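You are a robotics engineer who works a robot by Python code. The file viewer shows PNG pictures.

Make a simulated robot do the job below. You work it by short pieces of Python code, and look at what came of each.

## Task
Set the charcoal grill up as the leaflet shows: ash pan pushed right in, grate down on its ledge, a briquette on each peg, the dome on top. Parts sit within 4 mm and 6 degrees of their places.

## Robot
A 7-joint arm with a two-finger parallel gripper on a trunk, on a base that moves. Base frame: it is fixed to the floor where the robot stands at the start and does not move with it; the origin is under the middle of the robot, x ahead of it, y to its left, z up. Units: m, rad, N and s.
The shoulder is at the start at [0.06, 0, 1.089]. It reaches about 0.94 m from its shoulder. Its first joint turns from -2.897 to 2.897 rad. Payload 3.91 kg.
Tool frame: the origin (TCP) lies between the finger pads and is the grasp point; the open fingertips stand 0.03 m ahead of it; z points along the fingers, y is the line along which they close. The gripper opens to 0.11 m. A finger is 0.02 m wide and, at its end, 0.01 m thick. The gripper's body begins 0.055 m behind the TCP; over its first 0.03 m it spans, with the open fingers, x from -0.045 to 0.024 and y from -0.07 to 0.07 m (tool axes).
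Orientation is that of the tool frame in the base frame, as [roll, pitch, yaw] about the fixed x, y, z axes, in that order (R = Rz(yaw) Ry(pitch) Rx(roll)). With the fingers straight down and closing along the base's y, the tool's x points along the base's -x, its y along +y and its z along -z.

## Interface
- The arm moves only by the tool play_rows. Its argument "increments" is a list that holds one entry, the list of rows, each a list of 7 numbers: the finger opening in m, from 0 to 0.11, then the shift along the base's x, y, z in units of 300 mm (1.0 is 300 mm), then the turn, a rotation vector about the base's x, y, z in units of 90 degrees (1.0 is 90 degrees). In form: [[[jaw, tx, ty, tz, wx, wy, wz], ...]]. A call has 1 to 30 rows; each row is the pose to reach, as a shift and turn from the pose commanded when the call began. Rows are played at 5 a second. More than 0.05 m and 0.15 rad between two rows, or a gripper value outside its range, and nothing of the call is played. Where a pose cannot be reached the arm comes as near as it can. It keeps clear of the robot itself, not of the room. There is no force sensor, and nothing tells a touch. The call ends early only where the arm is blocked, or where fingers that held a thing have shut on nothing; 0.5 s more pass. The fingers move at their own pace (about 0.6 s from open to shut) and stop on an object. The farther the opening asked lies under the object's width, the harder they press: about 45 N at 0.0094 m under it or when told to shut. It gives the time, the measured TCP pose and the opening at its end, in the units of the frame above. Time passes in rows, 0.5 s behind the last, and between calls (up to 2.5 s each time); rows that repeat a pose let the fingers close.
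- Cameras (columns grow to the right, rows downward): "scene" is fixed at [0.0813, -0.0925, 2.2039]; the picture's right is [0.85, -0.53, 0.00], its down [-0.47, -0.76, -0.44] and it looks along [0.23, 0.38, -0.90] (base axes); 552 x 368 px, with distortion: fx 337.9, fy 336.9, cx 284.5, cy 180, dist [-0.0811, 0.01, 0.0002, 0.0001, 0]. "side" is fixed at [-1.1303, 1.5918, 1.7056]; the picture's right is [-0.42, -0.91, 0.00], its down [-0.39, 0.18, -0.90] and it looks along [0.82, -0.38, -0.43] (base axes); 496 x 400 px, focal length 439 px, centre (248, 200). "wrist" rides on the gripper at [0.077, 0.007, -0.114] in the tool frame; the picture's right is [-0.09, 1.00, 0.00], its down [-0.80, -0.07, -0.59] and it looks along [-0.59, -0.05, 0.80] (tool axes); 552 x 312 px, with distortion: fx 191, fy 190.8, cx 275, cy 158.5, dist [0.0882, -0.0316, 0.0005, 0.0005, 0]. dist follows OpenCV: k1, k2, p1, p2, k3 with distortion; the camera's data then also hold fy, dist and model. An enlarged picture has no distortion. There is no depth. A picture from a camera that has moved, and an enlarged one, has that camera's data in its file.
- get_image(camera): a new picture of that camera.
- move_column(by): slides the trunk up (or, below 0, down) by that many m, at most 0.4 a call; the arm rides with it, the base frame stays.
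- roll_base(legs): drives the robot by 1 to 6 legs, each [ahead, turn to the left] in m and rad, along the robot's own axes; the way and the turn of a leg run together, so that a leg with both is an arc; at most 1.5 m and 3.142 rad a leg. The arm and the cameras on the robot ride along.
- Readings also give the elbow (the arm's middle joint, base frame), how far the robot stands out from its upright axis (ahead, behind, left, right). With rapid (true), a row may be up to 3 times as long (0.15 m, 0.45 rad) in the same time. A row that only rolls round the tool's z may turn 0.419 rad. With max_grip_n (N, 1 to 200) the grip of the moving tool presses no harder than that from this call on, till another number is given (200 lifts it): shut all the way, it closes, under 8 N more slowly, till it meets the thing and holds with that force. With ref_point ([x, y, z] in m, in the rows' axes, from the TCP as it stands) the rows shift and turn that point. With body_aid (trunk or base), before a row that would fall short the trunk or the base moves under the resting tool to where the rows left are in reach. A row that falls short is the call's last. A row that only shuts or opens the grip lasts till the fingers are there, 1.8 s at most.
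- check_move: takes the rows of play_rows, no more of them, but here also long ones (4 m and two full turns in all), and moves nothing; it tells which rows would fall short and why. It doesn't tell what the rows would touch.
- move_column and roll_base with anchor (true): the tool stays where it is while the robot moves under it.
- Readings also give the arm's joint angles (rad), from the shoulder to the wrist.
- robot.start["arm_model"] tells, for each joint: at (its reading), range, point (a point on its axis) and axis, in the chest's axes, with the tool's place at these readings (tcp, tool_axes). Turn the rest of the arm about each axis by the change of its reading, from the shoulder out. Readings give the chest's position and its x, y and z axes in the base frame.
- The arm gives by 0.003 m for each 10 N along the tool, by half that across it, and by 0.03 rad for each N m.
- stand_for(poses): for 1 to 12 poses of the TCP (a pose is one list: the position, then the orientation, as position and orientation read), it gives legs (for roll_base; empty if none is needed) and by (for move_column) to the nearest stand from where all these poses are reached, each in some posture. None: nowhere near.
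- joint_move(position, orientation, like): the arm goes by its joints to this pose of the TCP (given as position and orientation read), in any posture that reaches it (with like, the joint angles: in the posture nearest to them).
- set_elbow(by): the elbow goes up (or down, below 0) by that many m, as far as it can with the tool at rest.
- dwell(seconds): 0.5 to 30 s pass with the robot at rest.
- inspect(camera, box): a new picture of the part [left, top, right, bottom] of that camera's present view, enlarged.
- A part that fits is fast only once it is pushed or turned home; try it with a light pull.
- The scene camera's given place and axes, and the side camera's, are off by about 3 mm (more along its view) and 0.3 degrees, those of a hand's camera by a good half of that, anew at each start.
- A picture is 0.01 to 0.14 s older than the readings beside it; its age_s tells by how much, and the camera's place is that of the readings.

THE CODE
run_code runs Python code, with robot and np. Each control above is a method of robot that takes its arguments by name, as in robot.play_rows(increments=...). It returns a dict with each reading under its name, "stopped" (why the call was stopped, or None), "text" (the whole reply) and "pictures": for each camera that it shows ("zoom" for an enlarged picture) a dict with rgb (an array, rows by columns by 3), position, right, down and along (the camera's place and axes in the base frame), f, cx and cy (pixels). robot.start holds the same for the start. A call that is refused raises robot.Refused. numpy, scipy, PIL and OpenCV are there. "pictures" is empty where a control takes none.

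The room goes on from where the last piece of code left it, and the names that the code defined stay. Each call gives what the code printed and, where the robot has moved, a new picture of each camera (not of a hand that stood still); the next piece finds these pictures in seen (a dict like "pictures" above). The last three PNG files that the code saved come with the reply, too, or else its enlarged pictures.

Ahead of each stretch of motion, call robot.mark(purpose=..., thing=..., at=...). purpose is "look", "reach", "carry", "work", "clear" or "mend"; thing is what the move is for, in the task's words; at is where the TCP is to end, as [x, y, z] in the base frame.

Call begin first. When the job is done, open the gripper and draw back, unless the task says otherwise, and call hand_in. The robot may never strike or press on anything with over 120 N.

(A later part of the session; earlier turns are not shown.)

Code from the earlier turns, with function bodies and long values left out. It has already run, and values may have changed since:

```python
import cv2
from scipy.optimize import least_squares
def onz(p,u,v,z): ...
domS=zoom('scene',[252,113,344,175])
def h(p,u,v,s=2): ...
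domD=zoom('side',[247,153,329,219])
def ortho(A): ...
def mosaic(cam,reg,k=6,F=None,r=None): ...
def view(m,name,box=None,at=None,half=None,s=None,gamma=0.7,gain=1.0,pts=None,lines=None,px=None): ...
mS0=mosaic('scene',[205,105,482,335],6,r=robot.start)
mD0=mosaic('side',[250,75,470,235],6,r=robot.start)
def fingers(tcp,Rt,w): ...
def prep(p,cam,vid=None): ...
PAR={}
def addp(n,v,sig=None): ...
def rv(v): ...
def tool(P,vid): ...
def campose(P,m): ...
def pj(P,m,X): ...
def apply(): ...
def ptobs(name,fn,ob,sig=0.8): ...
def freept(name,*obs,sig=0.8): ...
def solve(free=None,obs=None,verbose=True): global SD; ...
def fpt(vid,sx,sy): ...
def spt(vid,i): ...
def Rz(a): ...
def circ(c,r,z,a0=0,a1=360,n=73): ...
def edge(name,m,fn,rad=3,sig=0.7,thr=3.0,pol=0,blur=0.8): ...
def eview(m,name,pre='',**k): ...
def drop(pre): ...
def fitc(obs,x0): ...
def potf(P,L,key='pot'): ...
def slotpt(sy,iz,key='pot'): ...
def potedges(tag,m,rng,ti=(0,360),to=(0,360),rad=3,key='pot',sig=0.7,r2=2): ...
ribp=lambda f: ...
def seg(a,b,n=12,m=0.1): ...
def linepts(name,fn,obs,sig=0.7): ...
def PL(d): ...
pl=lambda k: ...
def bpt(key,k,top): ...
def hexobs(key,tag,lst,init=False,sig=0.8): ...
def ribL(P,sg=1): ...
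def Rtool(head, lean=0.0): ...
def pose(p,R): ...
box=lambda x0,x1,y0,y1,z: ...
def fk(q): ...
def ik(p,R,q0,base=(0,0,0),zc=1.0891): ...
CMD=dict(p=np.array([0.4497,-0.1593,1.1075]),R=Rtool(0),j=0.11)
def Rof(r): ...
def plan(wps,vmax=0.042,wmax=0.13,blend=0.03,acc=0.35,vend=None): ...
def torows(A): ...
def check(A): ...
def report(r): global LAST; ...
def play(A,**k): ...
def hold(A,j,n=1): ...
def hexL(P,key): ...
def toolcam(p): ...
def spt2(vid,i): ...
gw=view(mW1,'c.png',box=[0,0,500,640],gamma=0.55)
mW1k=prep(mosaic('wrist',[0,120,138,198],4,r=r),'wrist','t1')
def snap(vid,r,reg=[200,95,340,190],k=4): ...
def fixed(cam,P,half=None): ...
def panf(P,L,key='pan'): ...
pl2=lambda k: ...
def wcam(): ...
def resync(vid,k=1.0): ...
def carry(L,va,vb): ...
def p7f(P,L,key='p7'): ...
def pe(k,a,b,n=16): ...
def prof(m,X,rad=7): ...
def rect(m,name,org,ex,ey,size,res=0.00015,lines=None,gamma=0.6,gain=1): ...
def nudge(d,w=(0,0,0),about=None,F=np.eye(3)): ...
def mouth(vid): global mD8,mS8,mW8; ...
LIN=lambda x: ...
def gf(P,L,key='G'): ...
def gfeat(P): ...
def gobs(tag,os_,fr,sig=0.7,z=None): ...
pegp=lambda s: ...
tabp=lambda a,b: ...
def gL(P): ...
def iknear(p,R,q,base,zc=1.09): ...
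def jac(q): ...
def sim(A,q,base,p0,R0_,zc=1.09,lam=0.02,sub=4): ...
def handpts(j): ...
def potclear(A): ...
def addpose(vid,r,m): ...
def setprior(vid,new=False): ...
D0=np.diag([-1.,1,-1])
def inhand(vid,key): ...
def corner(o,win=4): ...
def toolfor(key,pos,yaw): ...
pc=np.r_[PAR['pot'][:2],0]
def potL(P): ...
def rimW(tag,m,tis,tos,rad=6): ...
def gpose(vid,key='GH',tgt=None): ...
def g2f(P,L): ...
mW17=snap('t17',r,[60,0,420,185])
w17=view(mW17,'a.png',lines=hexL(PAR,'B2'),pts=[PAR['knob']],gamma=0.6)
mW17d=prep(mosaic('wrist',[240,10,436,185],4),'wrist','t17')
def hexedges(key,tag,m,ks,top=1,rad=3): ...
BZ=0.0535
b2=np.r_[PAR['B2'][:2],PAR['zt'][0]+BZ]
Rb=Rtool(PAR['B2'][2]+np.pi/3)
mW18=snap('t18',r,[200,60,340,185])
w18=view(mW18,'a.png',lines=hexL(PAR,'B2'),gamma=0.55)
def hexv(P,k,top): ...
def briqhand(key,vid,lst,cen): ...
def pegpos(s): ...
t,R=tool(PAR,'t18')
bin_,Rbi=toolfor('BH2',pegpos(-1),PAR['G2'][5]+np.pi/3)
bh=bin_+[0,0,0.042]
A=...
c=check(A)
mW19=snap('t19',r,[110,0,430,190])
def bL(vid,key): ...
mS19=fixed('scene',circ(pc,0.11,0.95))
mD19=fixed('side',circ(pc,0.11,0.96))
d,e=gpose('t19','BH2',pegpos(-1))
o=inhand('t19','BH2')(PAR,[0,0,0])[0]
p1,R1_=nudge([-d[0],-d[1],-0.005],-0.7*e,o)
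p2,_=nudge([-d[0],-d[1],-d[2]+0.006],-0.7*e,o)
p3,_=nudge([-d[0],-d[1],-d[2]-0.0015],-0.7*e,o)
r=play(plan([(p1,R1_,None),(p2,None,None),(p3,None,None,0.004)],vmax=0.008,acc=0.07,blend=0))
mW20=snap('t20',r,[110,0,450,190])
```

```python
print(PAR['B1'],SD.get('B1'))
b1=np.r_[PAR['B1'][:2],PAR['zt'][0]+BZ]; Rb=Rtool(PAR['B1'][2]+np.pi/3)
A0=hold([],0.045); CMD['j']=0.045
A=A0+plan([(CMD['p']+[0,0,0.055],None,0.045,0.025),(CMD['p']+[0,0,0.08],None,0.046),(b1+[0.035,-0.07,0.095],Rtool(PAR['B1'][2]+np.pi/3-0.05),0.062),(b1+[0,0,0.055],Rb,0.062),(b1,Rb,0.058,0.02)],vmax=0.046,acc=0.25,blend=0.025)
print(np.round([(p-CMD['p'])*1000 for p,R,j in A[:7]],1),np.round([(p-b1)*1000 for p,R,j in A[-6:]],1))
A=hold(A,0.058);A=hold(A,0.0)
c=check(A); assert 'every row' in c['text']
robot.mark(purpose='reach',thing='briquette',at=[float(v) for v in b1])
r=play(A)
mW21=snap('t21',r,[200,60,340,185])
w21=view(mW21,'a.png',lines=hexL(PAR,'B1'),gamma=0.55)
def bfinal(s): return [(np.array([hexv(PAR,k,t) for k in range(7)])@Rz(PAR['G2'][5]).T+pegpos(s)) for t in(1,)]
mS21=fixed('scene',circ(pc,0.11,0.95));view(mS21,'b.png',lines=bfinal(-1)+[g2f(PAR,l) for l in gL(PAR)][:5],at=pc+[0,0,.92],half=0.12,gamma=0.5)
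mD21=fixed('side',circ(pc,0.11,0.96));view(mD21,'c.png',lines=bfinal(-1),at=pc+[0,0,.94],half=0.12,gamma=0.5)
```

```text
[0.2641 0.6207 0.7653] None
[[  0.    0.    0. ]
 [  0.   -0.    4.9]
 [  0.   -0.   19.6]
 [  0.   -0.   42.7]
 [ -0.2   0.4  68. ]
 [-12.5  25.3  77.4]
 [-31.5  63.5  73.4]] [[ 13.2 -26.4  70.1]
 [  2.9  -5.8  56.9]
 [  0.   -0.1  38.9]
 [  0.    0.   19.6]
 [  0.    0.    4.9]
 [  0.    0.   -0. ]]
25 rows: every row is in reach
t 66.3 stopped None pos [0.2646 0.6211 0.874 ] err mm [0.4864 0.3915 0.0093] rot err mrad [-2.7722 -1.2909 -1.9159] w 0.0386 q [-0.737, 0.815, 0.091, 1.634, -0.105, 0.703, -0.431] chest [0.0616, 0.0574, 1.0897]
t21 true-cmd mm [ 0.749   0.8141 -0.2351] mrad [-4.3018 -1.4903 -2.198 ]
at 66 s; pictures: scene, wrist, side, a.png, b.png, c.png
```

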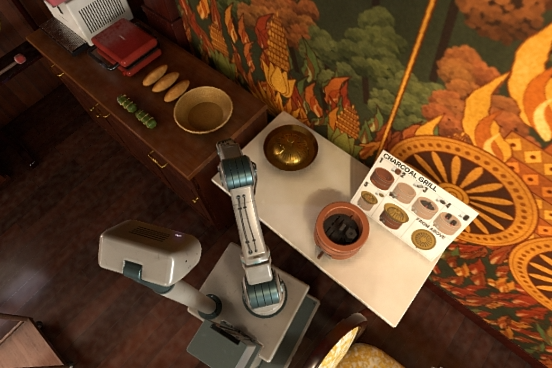

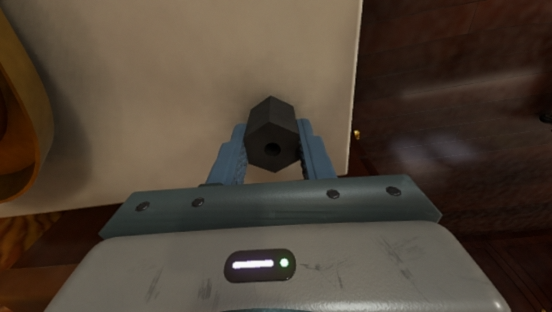

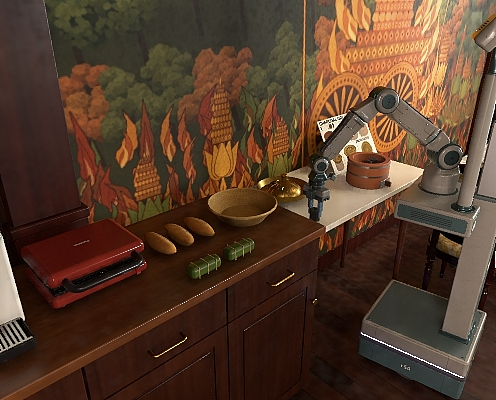

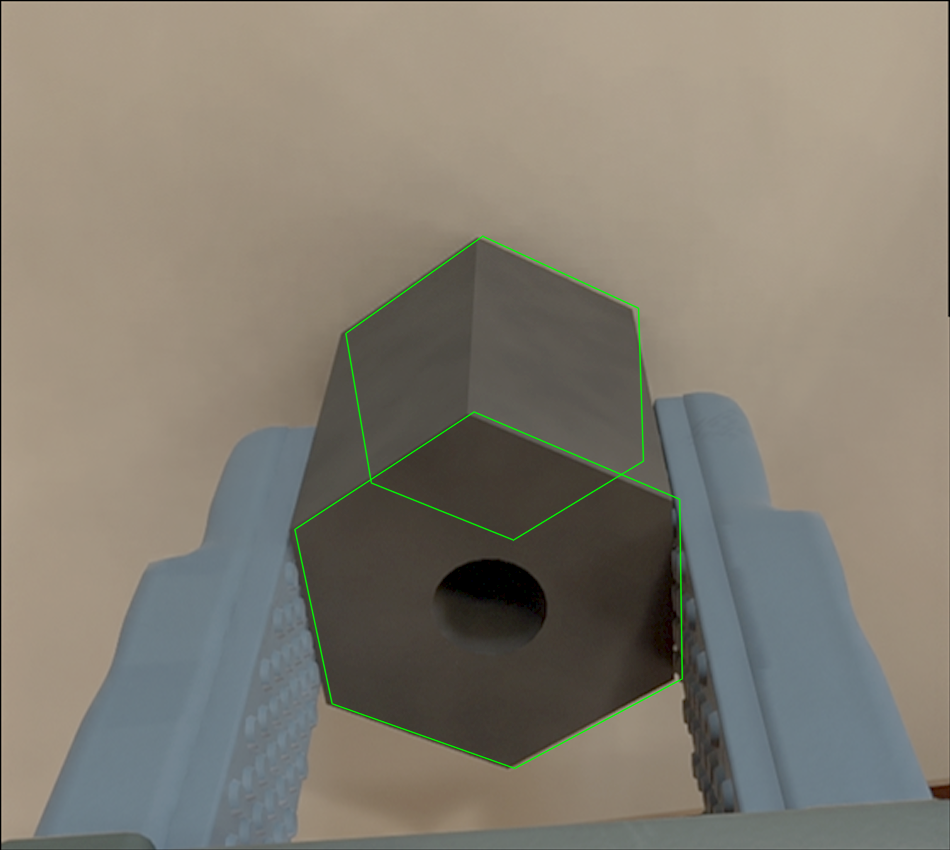

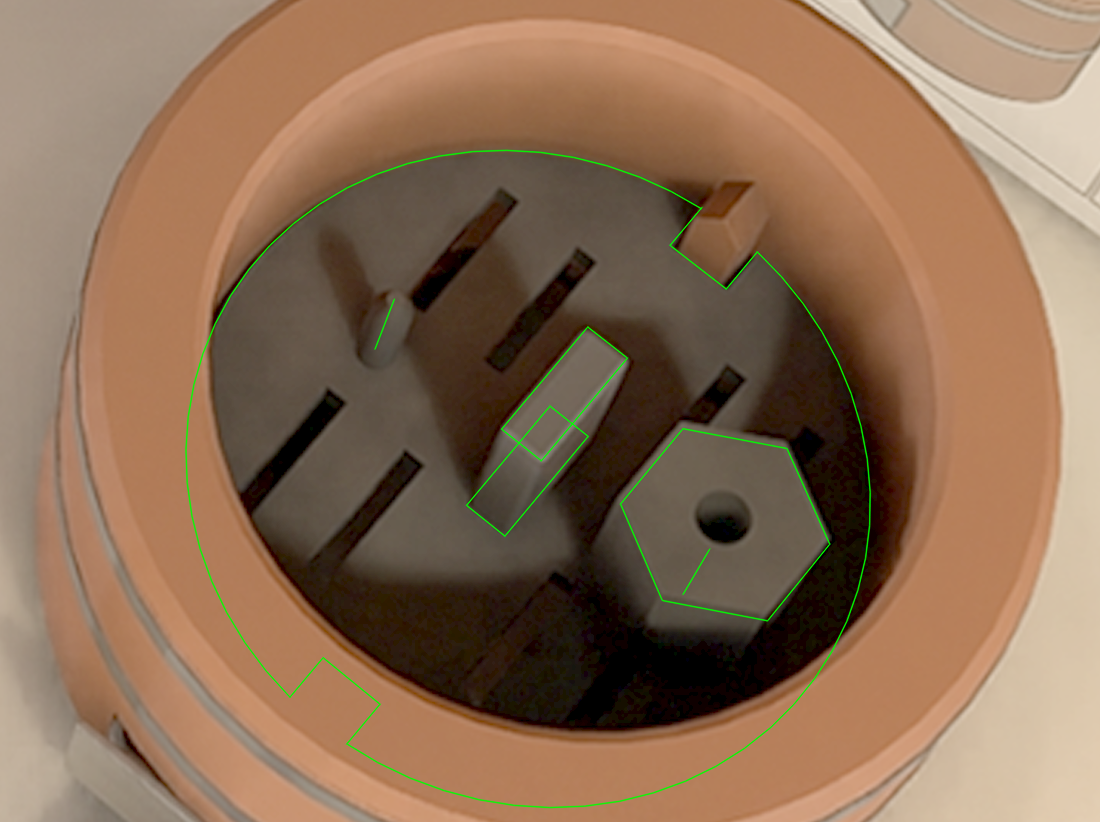

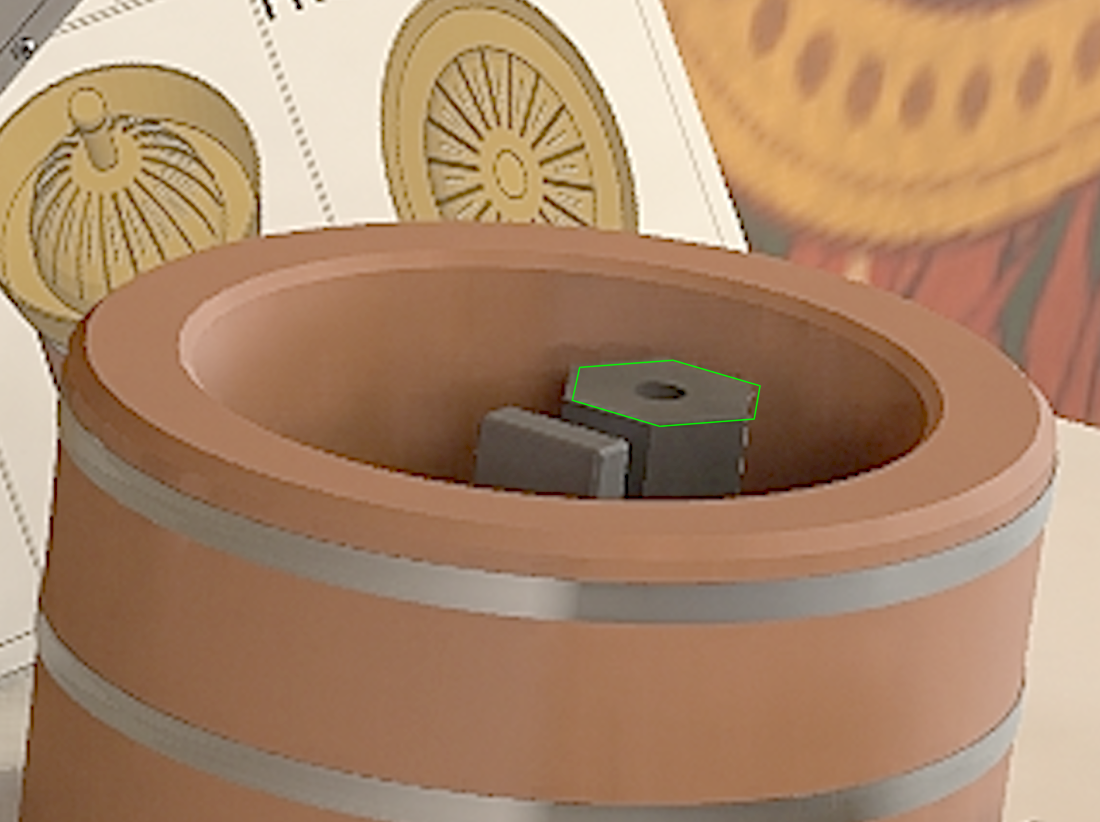

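```python
briqhand('BH1','t21',[(w21(*q),1) for q in[(290,529),(468,413),(673,500),(674,680),(508,769),(326,703)]]+[(w21(*q),0) for q in[(341,332),(477,237),(633,309)]],w21(490,608))
t,R=tool(PAR,'t21')
bin_,Rbi=toolfor('BH1',pegpos(1),PAR['G2'][5]+np.pi/3); bh=bin_+[0,0,0.042]
A=plan([(CMD['p']+[0,0,0.03],None,None),([0.42,0.33,1.035],Rtool(np.radians(82)),None),(np.r_[bh[:2],1.048],Rbi,None),(bh,Rbi,None,0.018)],vmax=0.043,acc=0.22,blend=0.03)
hv=np.array([hexv(PAR,k,0) for k in range(6)])+PAR['BH1'][:3]
def rimclear(X):
    rr=np.linalg.norm(X[:,:2]-pc[:2],axis=1); return np.hypot(np.maximum(np.maximum(rr-0.106,0.078-rr),0),np.maximum(X[:,2]-0.9494,0)).min()
cl=np.array([rimclear(hv@(R@D0).T+p) for p,R,j in A]); print(cl.round(3)); assert cl.min()>0.012
c=check(A); assert 'every row' in c['text']
robot.mark(purpose='carry',thing='briquette',at=[float(v) for v in bin_])
r=play(A)
mW22=snap('t22',r,[130,0,430,190])
for rad in(8,3):
    rimW('W22',mW22,[(120,215),(290,370)],[(120,205),(305,375)],rad); solve(free=['t22'],verbose=False)
d,e=gpose('t22','BH1',pegpos(1))
eview(mW22,'a.png',lines=bL('t22','BH1')+[g2f(PAR,l) for l in gL(PAR)],gamma=0.5)
mD22=fixed('side',circ(pc,0.11,0.96));view(mD22,'c.png',lines=bL('t22','BH1')+potL(PAR),at=pc+[0,0,.96],half=0.12)
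```

```text
rms 0.41 {'B1w3c': 1.8}
[-0.0001  0.0001 -0.0536 -0.     -0.0013 -0.0015] [0.0002 0.0001 0.0004 0.0021 0.0026 0.0022] [0.0225 0.0515 0.006 ]
[0.404 0.404 0.392 0.365 0.329 0.291 0.253 0.215 0.177 0.139 0.102 0.068
 0.041 0.04  0.042 0.043 0.031 0.018 0.015 0.015 0.015]
21 rows: every row is in reach
t 70.9 stopped None pos [0.4933 0.1865 0.9783] err mm [-1.1558 -1.1352 -0.0069] rot err mrad [ 3.373  -0.2079 -2.2344] w 0.0385 q [0.047, 0.316, -0.22, 2.187, 0.113, 0.649, -1.187] chest [0.0618, 0.0571, 1.0899]
t22 true-cmd mm [ 0.1883 -2.0174  0.3364] mrad [ 2.187   0.5136 -4.4622]
t22 BH1 offset mm [-0.2323 -1.0364 42.1537] mrad [   2.2192   -1.2238 1046.5825]
at 71 s; pictures: scene, wrist, side, a.png, c.png
```

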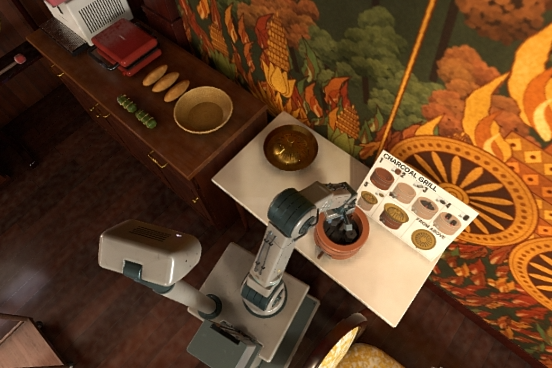

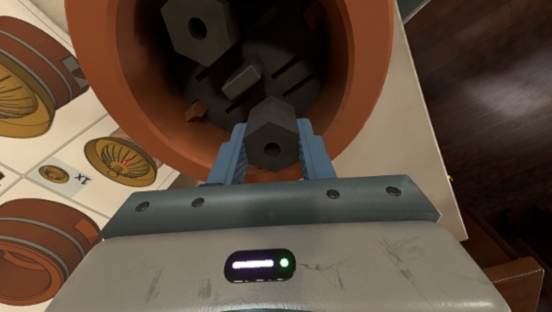

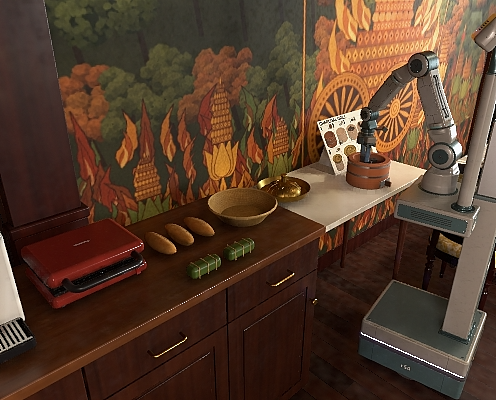

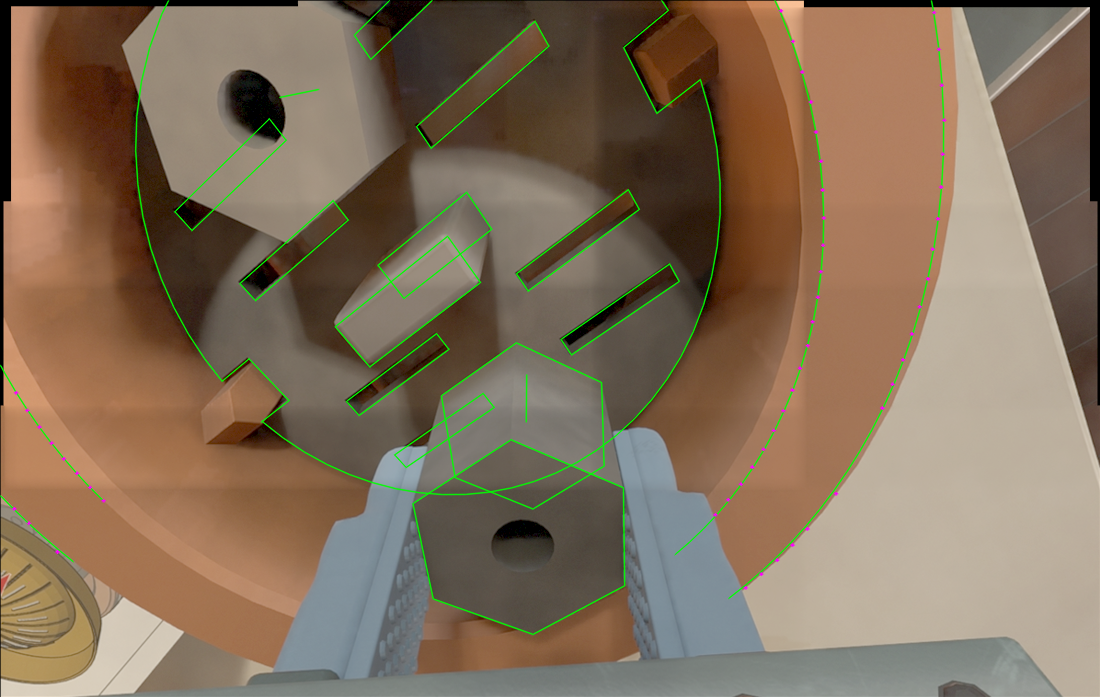

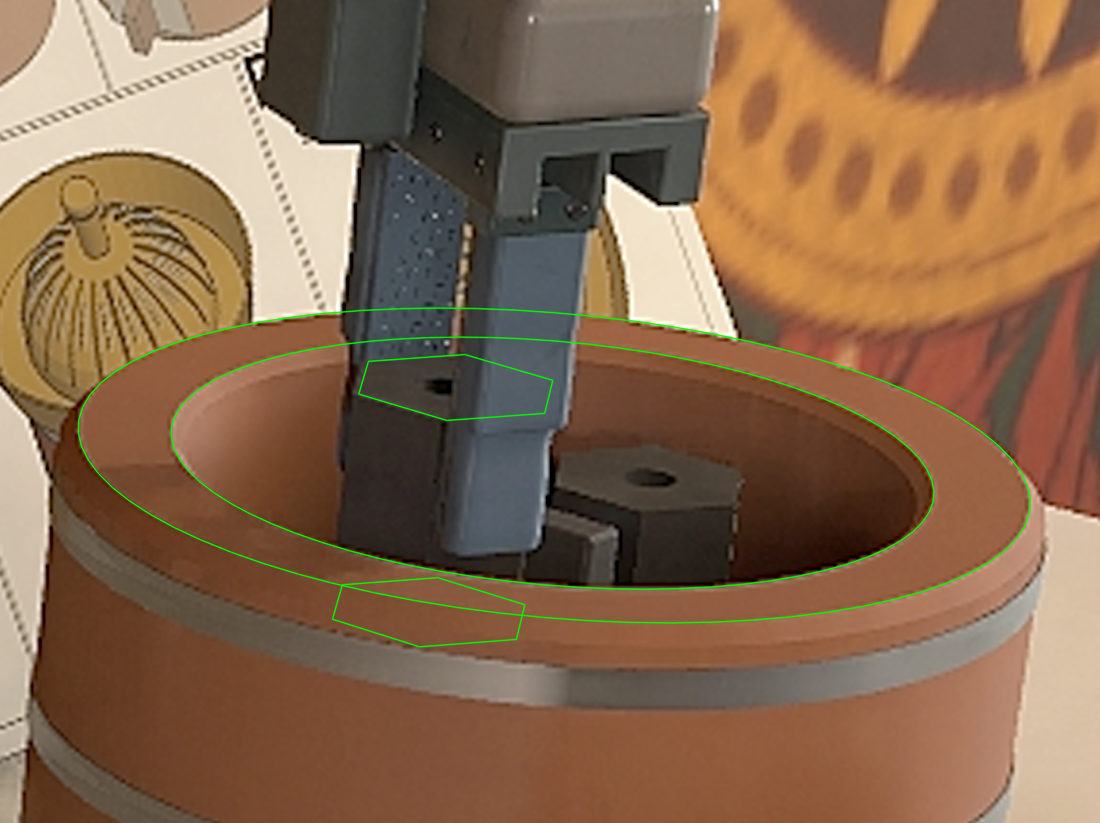

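```python
cx_,cy_=0.0001,0.0004
p1,_=nudge([cx_,cy_,-0.005]);p2,_=nudge([cx_,cy_,-d[2]+0.006]);p3,_=nudge([cx_,cy_,-d[2]-0.0012])
r=play(plan([(p1,None,None),(p2,None,None),(p3,None,None,0.004)],vmax=0.008,acc=0.07,blend=0))
mW23=snap('t23',r,[40,0,500,190])
for rad in(10,3):
    rimW('W23',mW23,[(130,205),(290,370)],[(140,195),(315,365)],rad); solve(free=['t23'],verbose=False)
gpose('t23','BH1',pegpos(1))
eview(mW23,'a.png',lines=bL('t23','BH1')+bfinal(-1),gamma=0.5)
x,e_=fitc([h(domS,137,420),h(domS,790,410),h(domS,470,140),h(domS,470,696),h(domD,119,400),h(domD,768,415),h(domD,500,538),w17(890,59),w17(559,365),w17(640,165)],[.56,.61,.855,.13]); print(x,e_)
addp('D',x[:2]);addp('Dr',[x[3],x[2]])
for rad in(4,2.5):
    edge('DS',mS0,lambda P:circ(P['D'],*P['Dr'],0,360,60),rad=rad,pol=0);edge('DD',mD0,lambda P:circ(P['D'],*P['Dr'],-120,50,40),rad=rad)
    edge('DW',mW17d,lambda P:circ(P['D'],*P['Dr'],90,370,60),rad=rad+1,sig=1.0); solve(free=['D','Dr','t17'],verbose=False)
print(PAR['D'],PAR['Dr'],PAR['knob'])
DL=[circ(PAR['D'],0.0155,0.9194),circ(PAR['D'],0.0155,0.911),circ(PAR['D'],0.012,0.885)]
mW1k=mW1k; dk=view(mW1k,'b.png',gamma=0.5,pts=[np.r_[PAR['D'],z] for z in(0.88,0.89,0.90,0.91,0.92)]+[np.r_[PAR['D'],0.9]+rr*np.array([0.98,-0.19,0]) for rr in(-.016,-.012,.012,.016)])
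rd=rect(mS0,'c.png',np.r_[PAR['D'],0.865],[1,0,0],[0,-1,0],(0.28,0.28),res=0.0003)
```

```text
t 72.9 stopped None pos [0.4942 0.1875 0.9374] err mm [-0.3558 -0.5352  2.4468] rot err mrad [ 1.154  -0.9014 -2.2342] w 0.0387 q [0.073, 0.408, -0.19, 2.208, 0.147, 0.538, -1.213] chest [0.0613, 0.0572, 1.0901]
t23 true-cmd mm [ 1.3668 -0.637   1.9754] mrad [-2.0787  0.6919 -1.7084]
t23 BH1 offset mm [ 0.3171 -0.1871  0.8246] mrad [  -1.7273   -1.1708 1047.8218]
[0.559  0.6082 0.8602 0.1291] 0.0010563426839524659
[0.5589 0.6084] [0.1298 0.8594] [0.5594 0.6089 0.92  ]
at 73 s; pictures: scene, wrist, side, a.png, b.png, c.png
```

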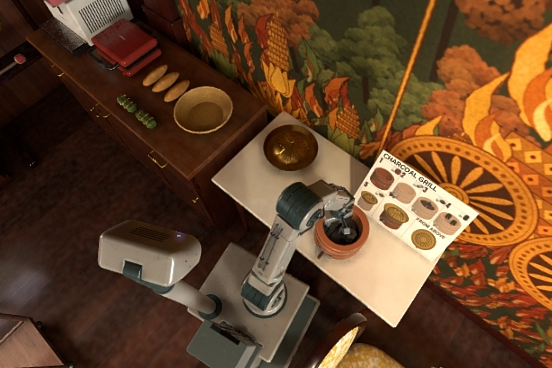

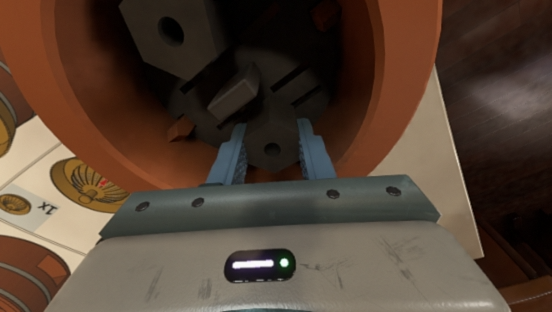

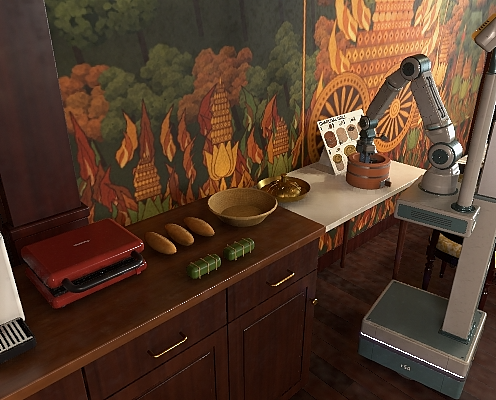

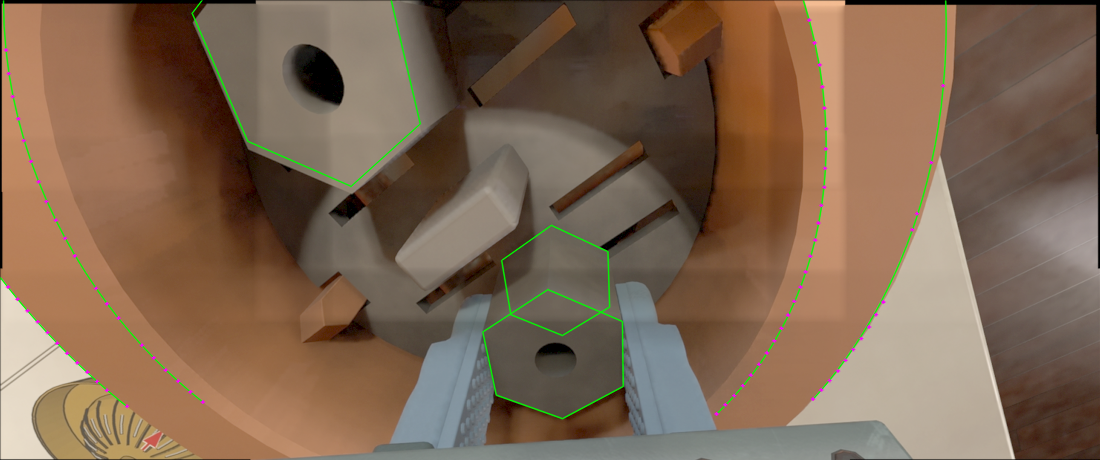

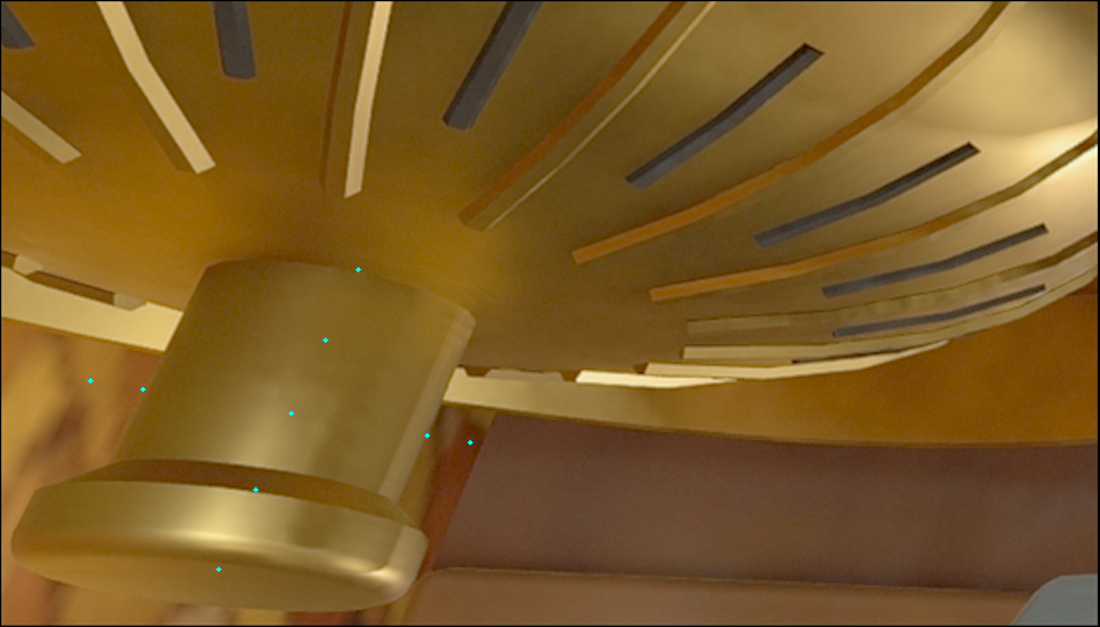

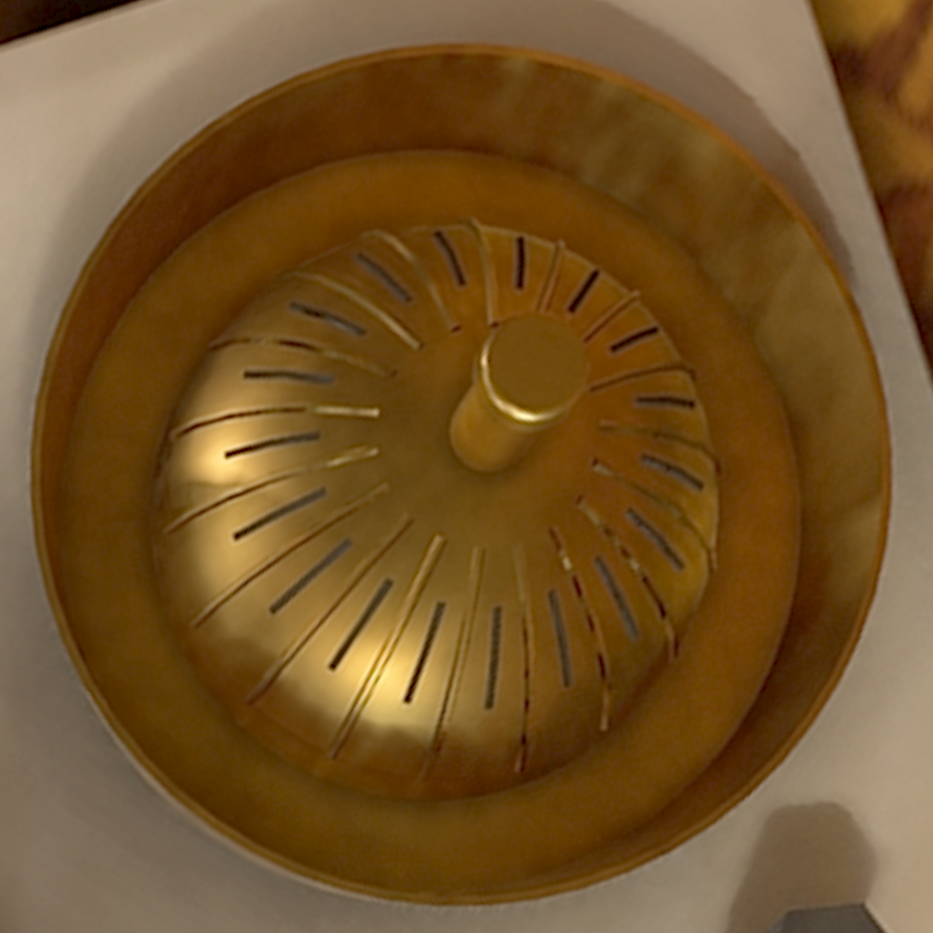

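```python
ob=[h(domD,*q) for q in[(400,594),(500,597),(600,583),(680,551),(715,525)]]+[gw(*q) for q in[(60,122),(200,205),(330,303),(420,395)]]
s=least_squares(lambda x:[np.linalg.norm(onz(*o,x[0])[:2]-PAR['D'])-x[1] for o in ob],[0.83,0.11]); print('tray bottom z,r',s.x,np.abs(s.fun).max())
dk_=np.r_[PAR['D']+[0.0002,0.0002],0.9205]; Rd=Rtool(np.radians(56.5))
A0=hold([],0.045); CMD['j']=0.045
A=A0+plan([(CMD['p']+[0,0,0.055],None,0.045,0.025),(CMD['p']+[0,0,0.08],None,0.046),(dk_+[0,0,0.065],Rd,0.058),(dk_,Rd,0.052,0.02)],vmax=0.046,acc=0.25,blend=0.025)
print(np.round([(p-CMD['p'])*1000 for p,R,j in A[:7]],1),np.round([(p-dk_)*1000 for p,R,j in A[-6:]],1))
A=hold(A,0.052);A=hold(A,0.0)
c=check(A); assert 'every row' in c['text']
robot.mark(purpose='reach',thing='dome',at=[float(v) for v in dk_])
r=play(A,max_grip_n=200)
mW24=snap('t24',r,[90,0,460,190])
w24=view(mW24,'a.png',lines=[circ(PAR['D'],*PAR['Dr'])]+DL[:2],gamma=0.55)
mS24=fixed('scene',circ(pc,0.11,0.95));view(mS24,'b.png',lines=bfinal(-1)+bfinal(1)+[g2f(PAR,l) for l in gL(PAR)][:2],at=pc+[0,0,.92],half=0.13,gamma=0.5)
mD24=fixed('side',circ(pc,0.11,0.96));view(mD24,'c.png',lines=bfinal(-1)+bfinal(1),at=pc+[0,0,.94],half=0.12,gamma=0.5)
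```

```text
tray bottom z,r [0.829  0.1153] 0.0007589788701024974
[[ 0.   0.   0. ]
 [ 0.  -0.   4.8]
 [ 0.  -0.  19.3]
 [ 0.  -0.  42.2]
 [ 0.   0.3 67.3]
 [ 4.1 26.5 78.1]
 [10.5 68.2 75.2]] [[ -3.  -19.8  66.4]
 [ -0.2  -1.4  57.6]
 [ -0.    0.   38.5]
 [ -0.    0.   19.3]
 [ -0.    0.    4.8]
 [ -0.    0.    0. ]]
22 rows: every row is in reach
t 78.0 stopped None pos [0.5597 0.6081 0.9208] err mm [ 0.6033 -0.5182  0.3   ] rot err mrad [-2.5301 -3.8329  2.4816] w 0.0312 q [-0.44, 1.075, -0.168, 0.935, 0.159, 1.141, -0.197] chest [0.0617, 0.0573, 1.0896]
t24 true-cmd mm [-0.4921 -1.2908 -0.2194] mrad [-2.0182 -2.1351  4.9498]
at 78 s; pictures: scene, wrist, side, a.png, b.png, c.png
```

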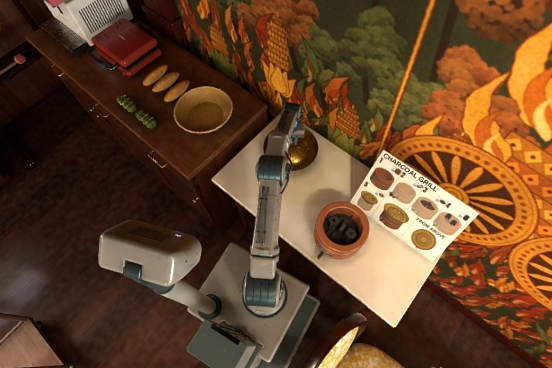

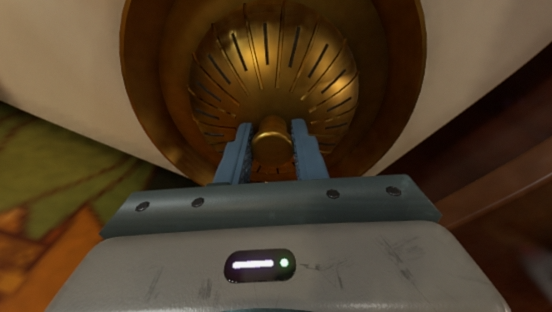

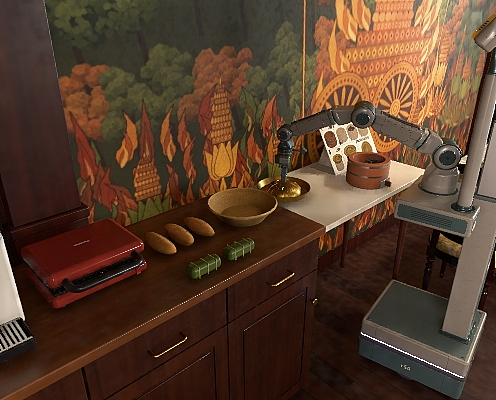

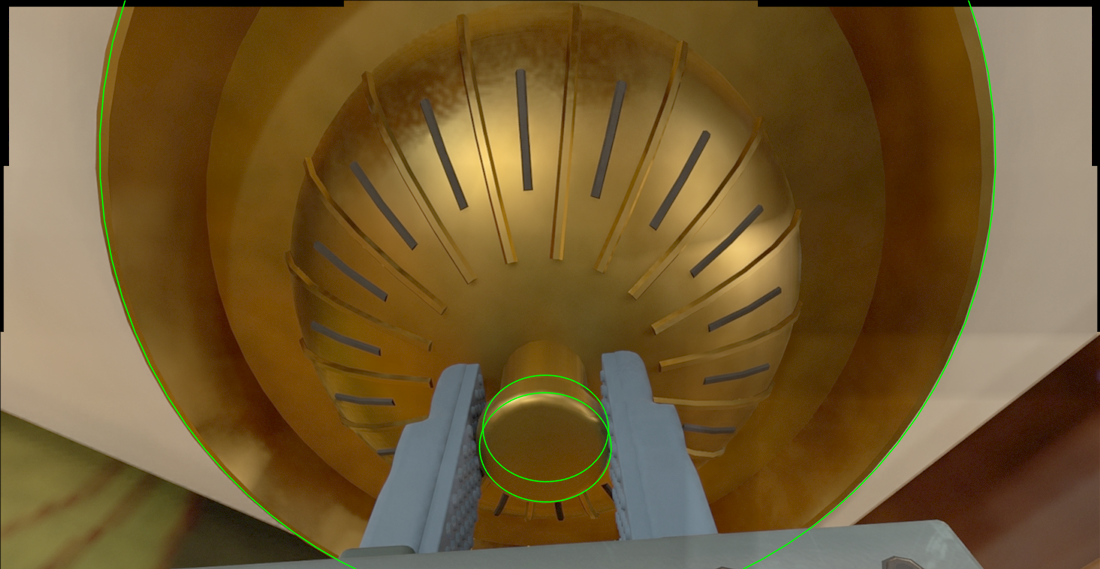

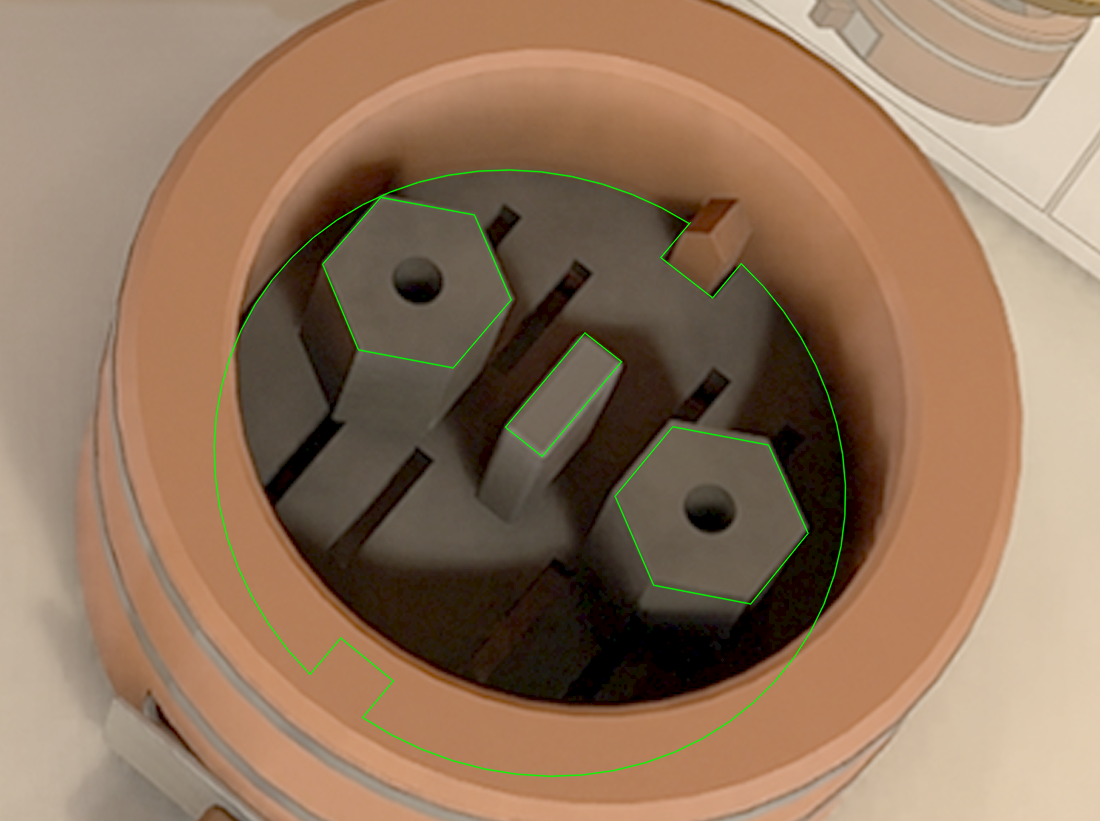

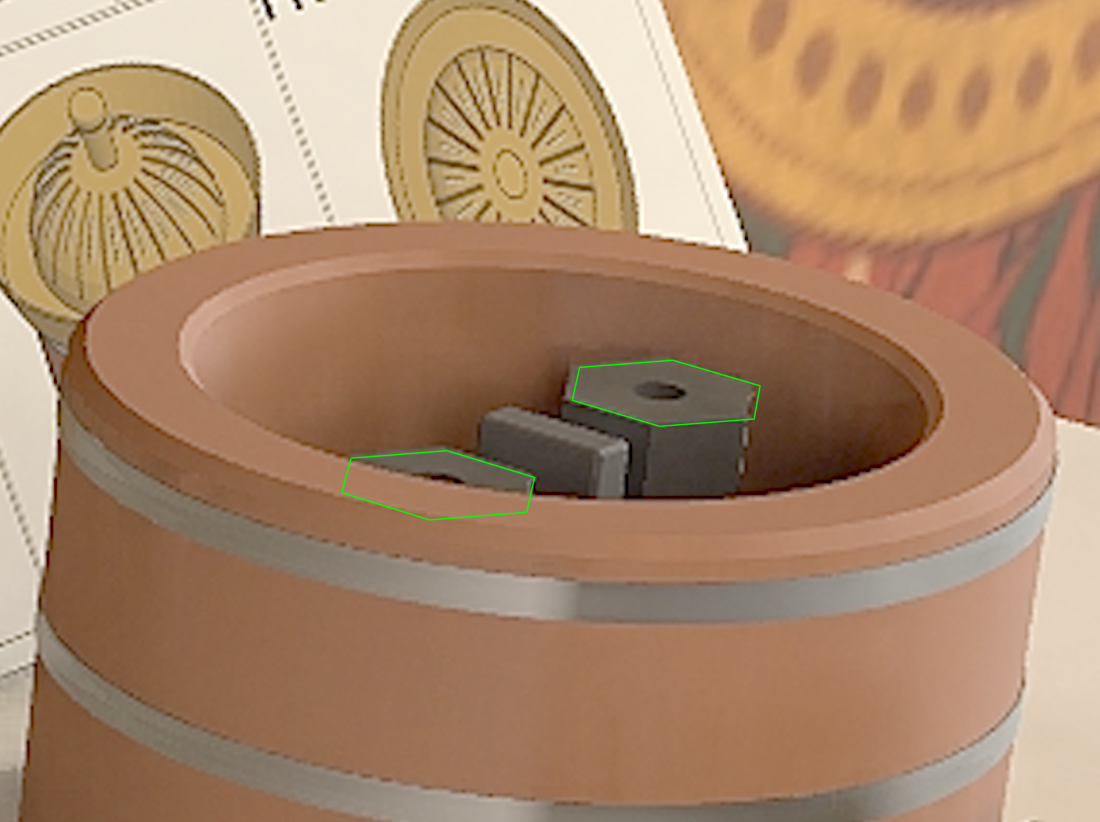

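```python
addp('DH',[0,0,-(tool(PAR,'t24')[0][2]-PAR['zt'][0]),0,0,0],[.003,.001,.0008,.003,.003,.0001])
drim=lambda vid,key,a0,a1,n=30:(lambda P:inhand(vid,key)(P,circ([0,0],P['Dr'][0],P['Dr'][1]-P['zt'][0],a0,a1,n)))
for rad in(7,3):
    edge('DHa',mW24,drim('t24','DH',45,112),rad=rad,thr=8);edge('DHb',mW24,drim('t24','DH',-115,-45),rad=rad,thr=8); solve(free=['DH'],verbose=False)
print(PAR['DH'],SD['DH'])
pc=np.r_[PAR['pot'][:2],0]; dtg=pc+[0,0,PAR['c_ti'][1]-0.009]
din,Rdi=toolfor('DH',dtg,PAR['pot'][2]+np.radians(20))
robot.mark(purpose='carry',thing='dome',at=[float(v) for v in din])
r=play(plan([(CMD['p']+[-0.002,-0.004,0.022],None,None)],vmax=0.012,acc=0.12))
mW25=snap('t25',r,[90,0,460,190])
w25=view(mW25,'a.png',lines=[drim('t25','DH',0,360,90)(PAR)],gamma=0.55)
def shift(m1,m2,b):
    g=[cv2.cvtColor(m['rgb'][b[1]:b[3],b[0]:b[2]],cv2.COLOR_RGB2HSV)[...,1].astype(np.float32) for m in(m1,m2)]
    g=[cv2.GaussianBlur(x,(0,0),1.5) for x in g]
    res=cv2.matchTemplate(g[1],g[0][25:-25,25:-25],cv2.TM_CCOEFF_NORMED); _,v,_,l=cv2.minMaxLoc(res); return l[0]-25,l[1]-25,round(v,2)
print(shift(mW24,mW25,[500,80,1250,480]))
```

```text
[ 0.0001  0.0004 -0.0999  0.0011 -0.0002  0.    ] [0.0003 0.0001 0.0001 0.0023 0.0029 0.0001]
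t 79.8 stopped None pos [0.557  0.605  0.9415] err mm [-0.0967  0.3818 -1.    ] rot err mrad [-2.5301 -3.8329  2.4816] w 0.0312 q [-0.44, 1.033, -0.169, 0.958, 0.154, 1.161, -0.199] chest [0.0621, 0.0579, 1.0896]
t25 true-cmd mm [ 0.2074 -0.7364 -0.7481] mrad [-3.6045 -1.4277  3.6183]
(0, 0, 0.99)
at 80 s; pictures: scene, wrist, side, a.png
```

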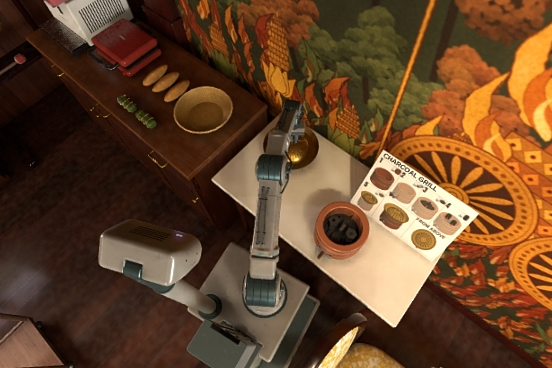

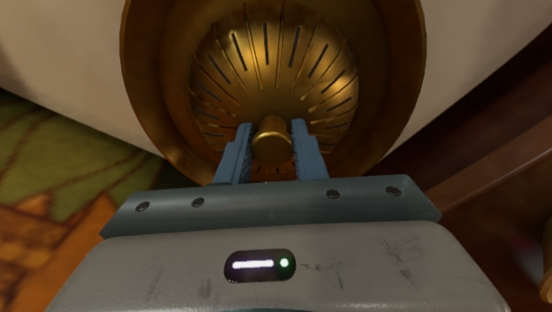

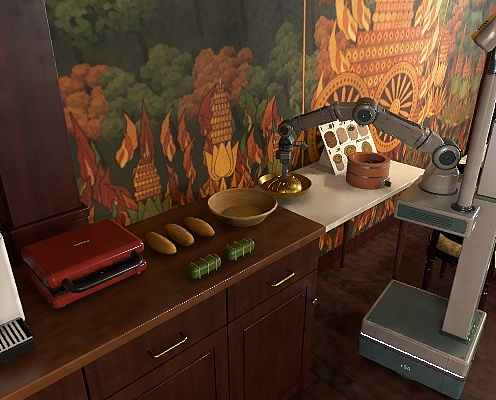

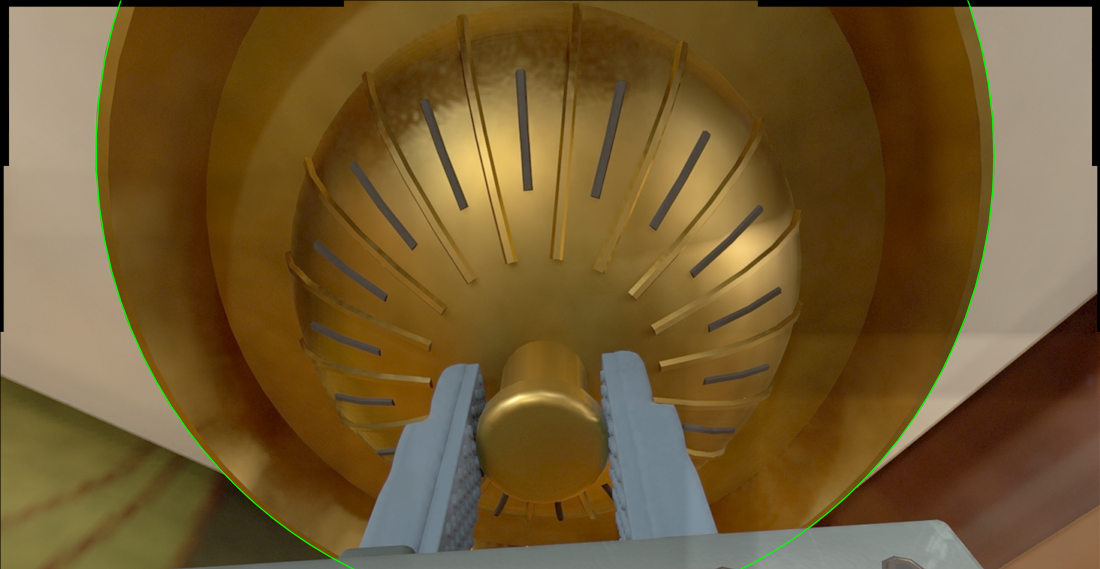

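```python
dh=din+[0,0,0.009+0.007]
A=plan([([0.535,0.43,1.075],Rtool(np.radians(48)),None),(np.r_[dh[:2],1.078],Rdi,None),(dh,Rdi,None,0.012)],vmax=0.036,acc=0.15,blend=0.025)
print(np.round([np.hypot(max(np.linalg.norm(p[:2]-pc[:2])-0.236,0),max(p[2]-0.1-0.9494,0)) for p,R,j in A],3))
c=check(A); assert 'every row' in c['text']
r=play(A)
mW26=snap('t26',r,[90,0,460,190]); print(shift(mW24,mW26,[500,80,1250,480]))
mS26=fixed('scene',np.vstack([circ(pc,0.135,0.99),circ(pc,0.14,0.84)]));mD26=fixed('side',np.vstack([circ(pc,0.135,0.99),circ(pc,0.11,0.84)]))
print((inhand('t26','DH')(PAR,[0,0,0])[0]-dtg)*1000)
L26=[drim('t26','DH',0,360,90)(PAR),circ(pc,PAR['c_band'][0],PAR['c_band'][1],80,280)]
view(mS26,'b.png',lines=L26,at=pc+[0,0,.95],half=0.19,gamma=0.6);view(mD26,'c.png',lines=L26,at=pc+[0,0,.94],half=0.16,gamma=0.6)
```

```text
[0.222 0.215 0.203 0.186 0.164 0.138 0.11  0.082 0.057 0.032 0.026 0.027
 0.027 0.027 0.028 0.028 0.028 0.028 0.019 0.01  0.007]
21 rows: every row is in reach
t 84.4 stopped None pos [0.5069 0.1446 1.057 ] err mm [-0.058  -1.9155  0.3463] rot err mrad [0.5379 0.119  0.0287] w 0.0312 q [-0.054, 0.192, -0.449, 2.091, 0.106, 0.88, -0.595] chest [0.062, 0.0572, 1.0898]
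t26 true-cmd mm [-0.4051 -2.0703 -0.5745] mrad [-0.11    3.1305 -0.931 ]
(0, 0, 0.84)
[-0.3938 -1.9714 15.8863]
at 84 s; pictures: scene, wrist, side, b.png, c.png
```

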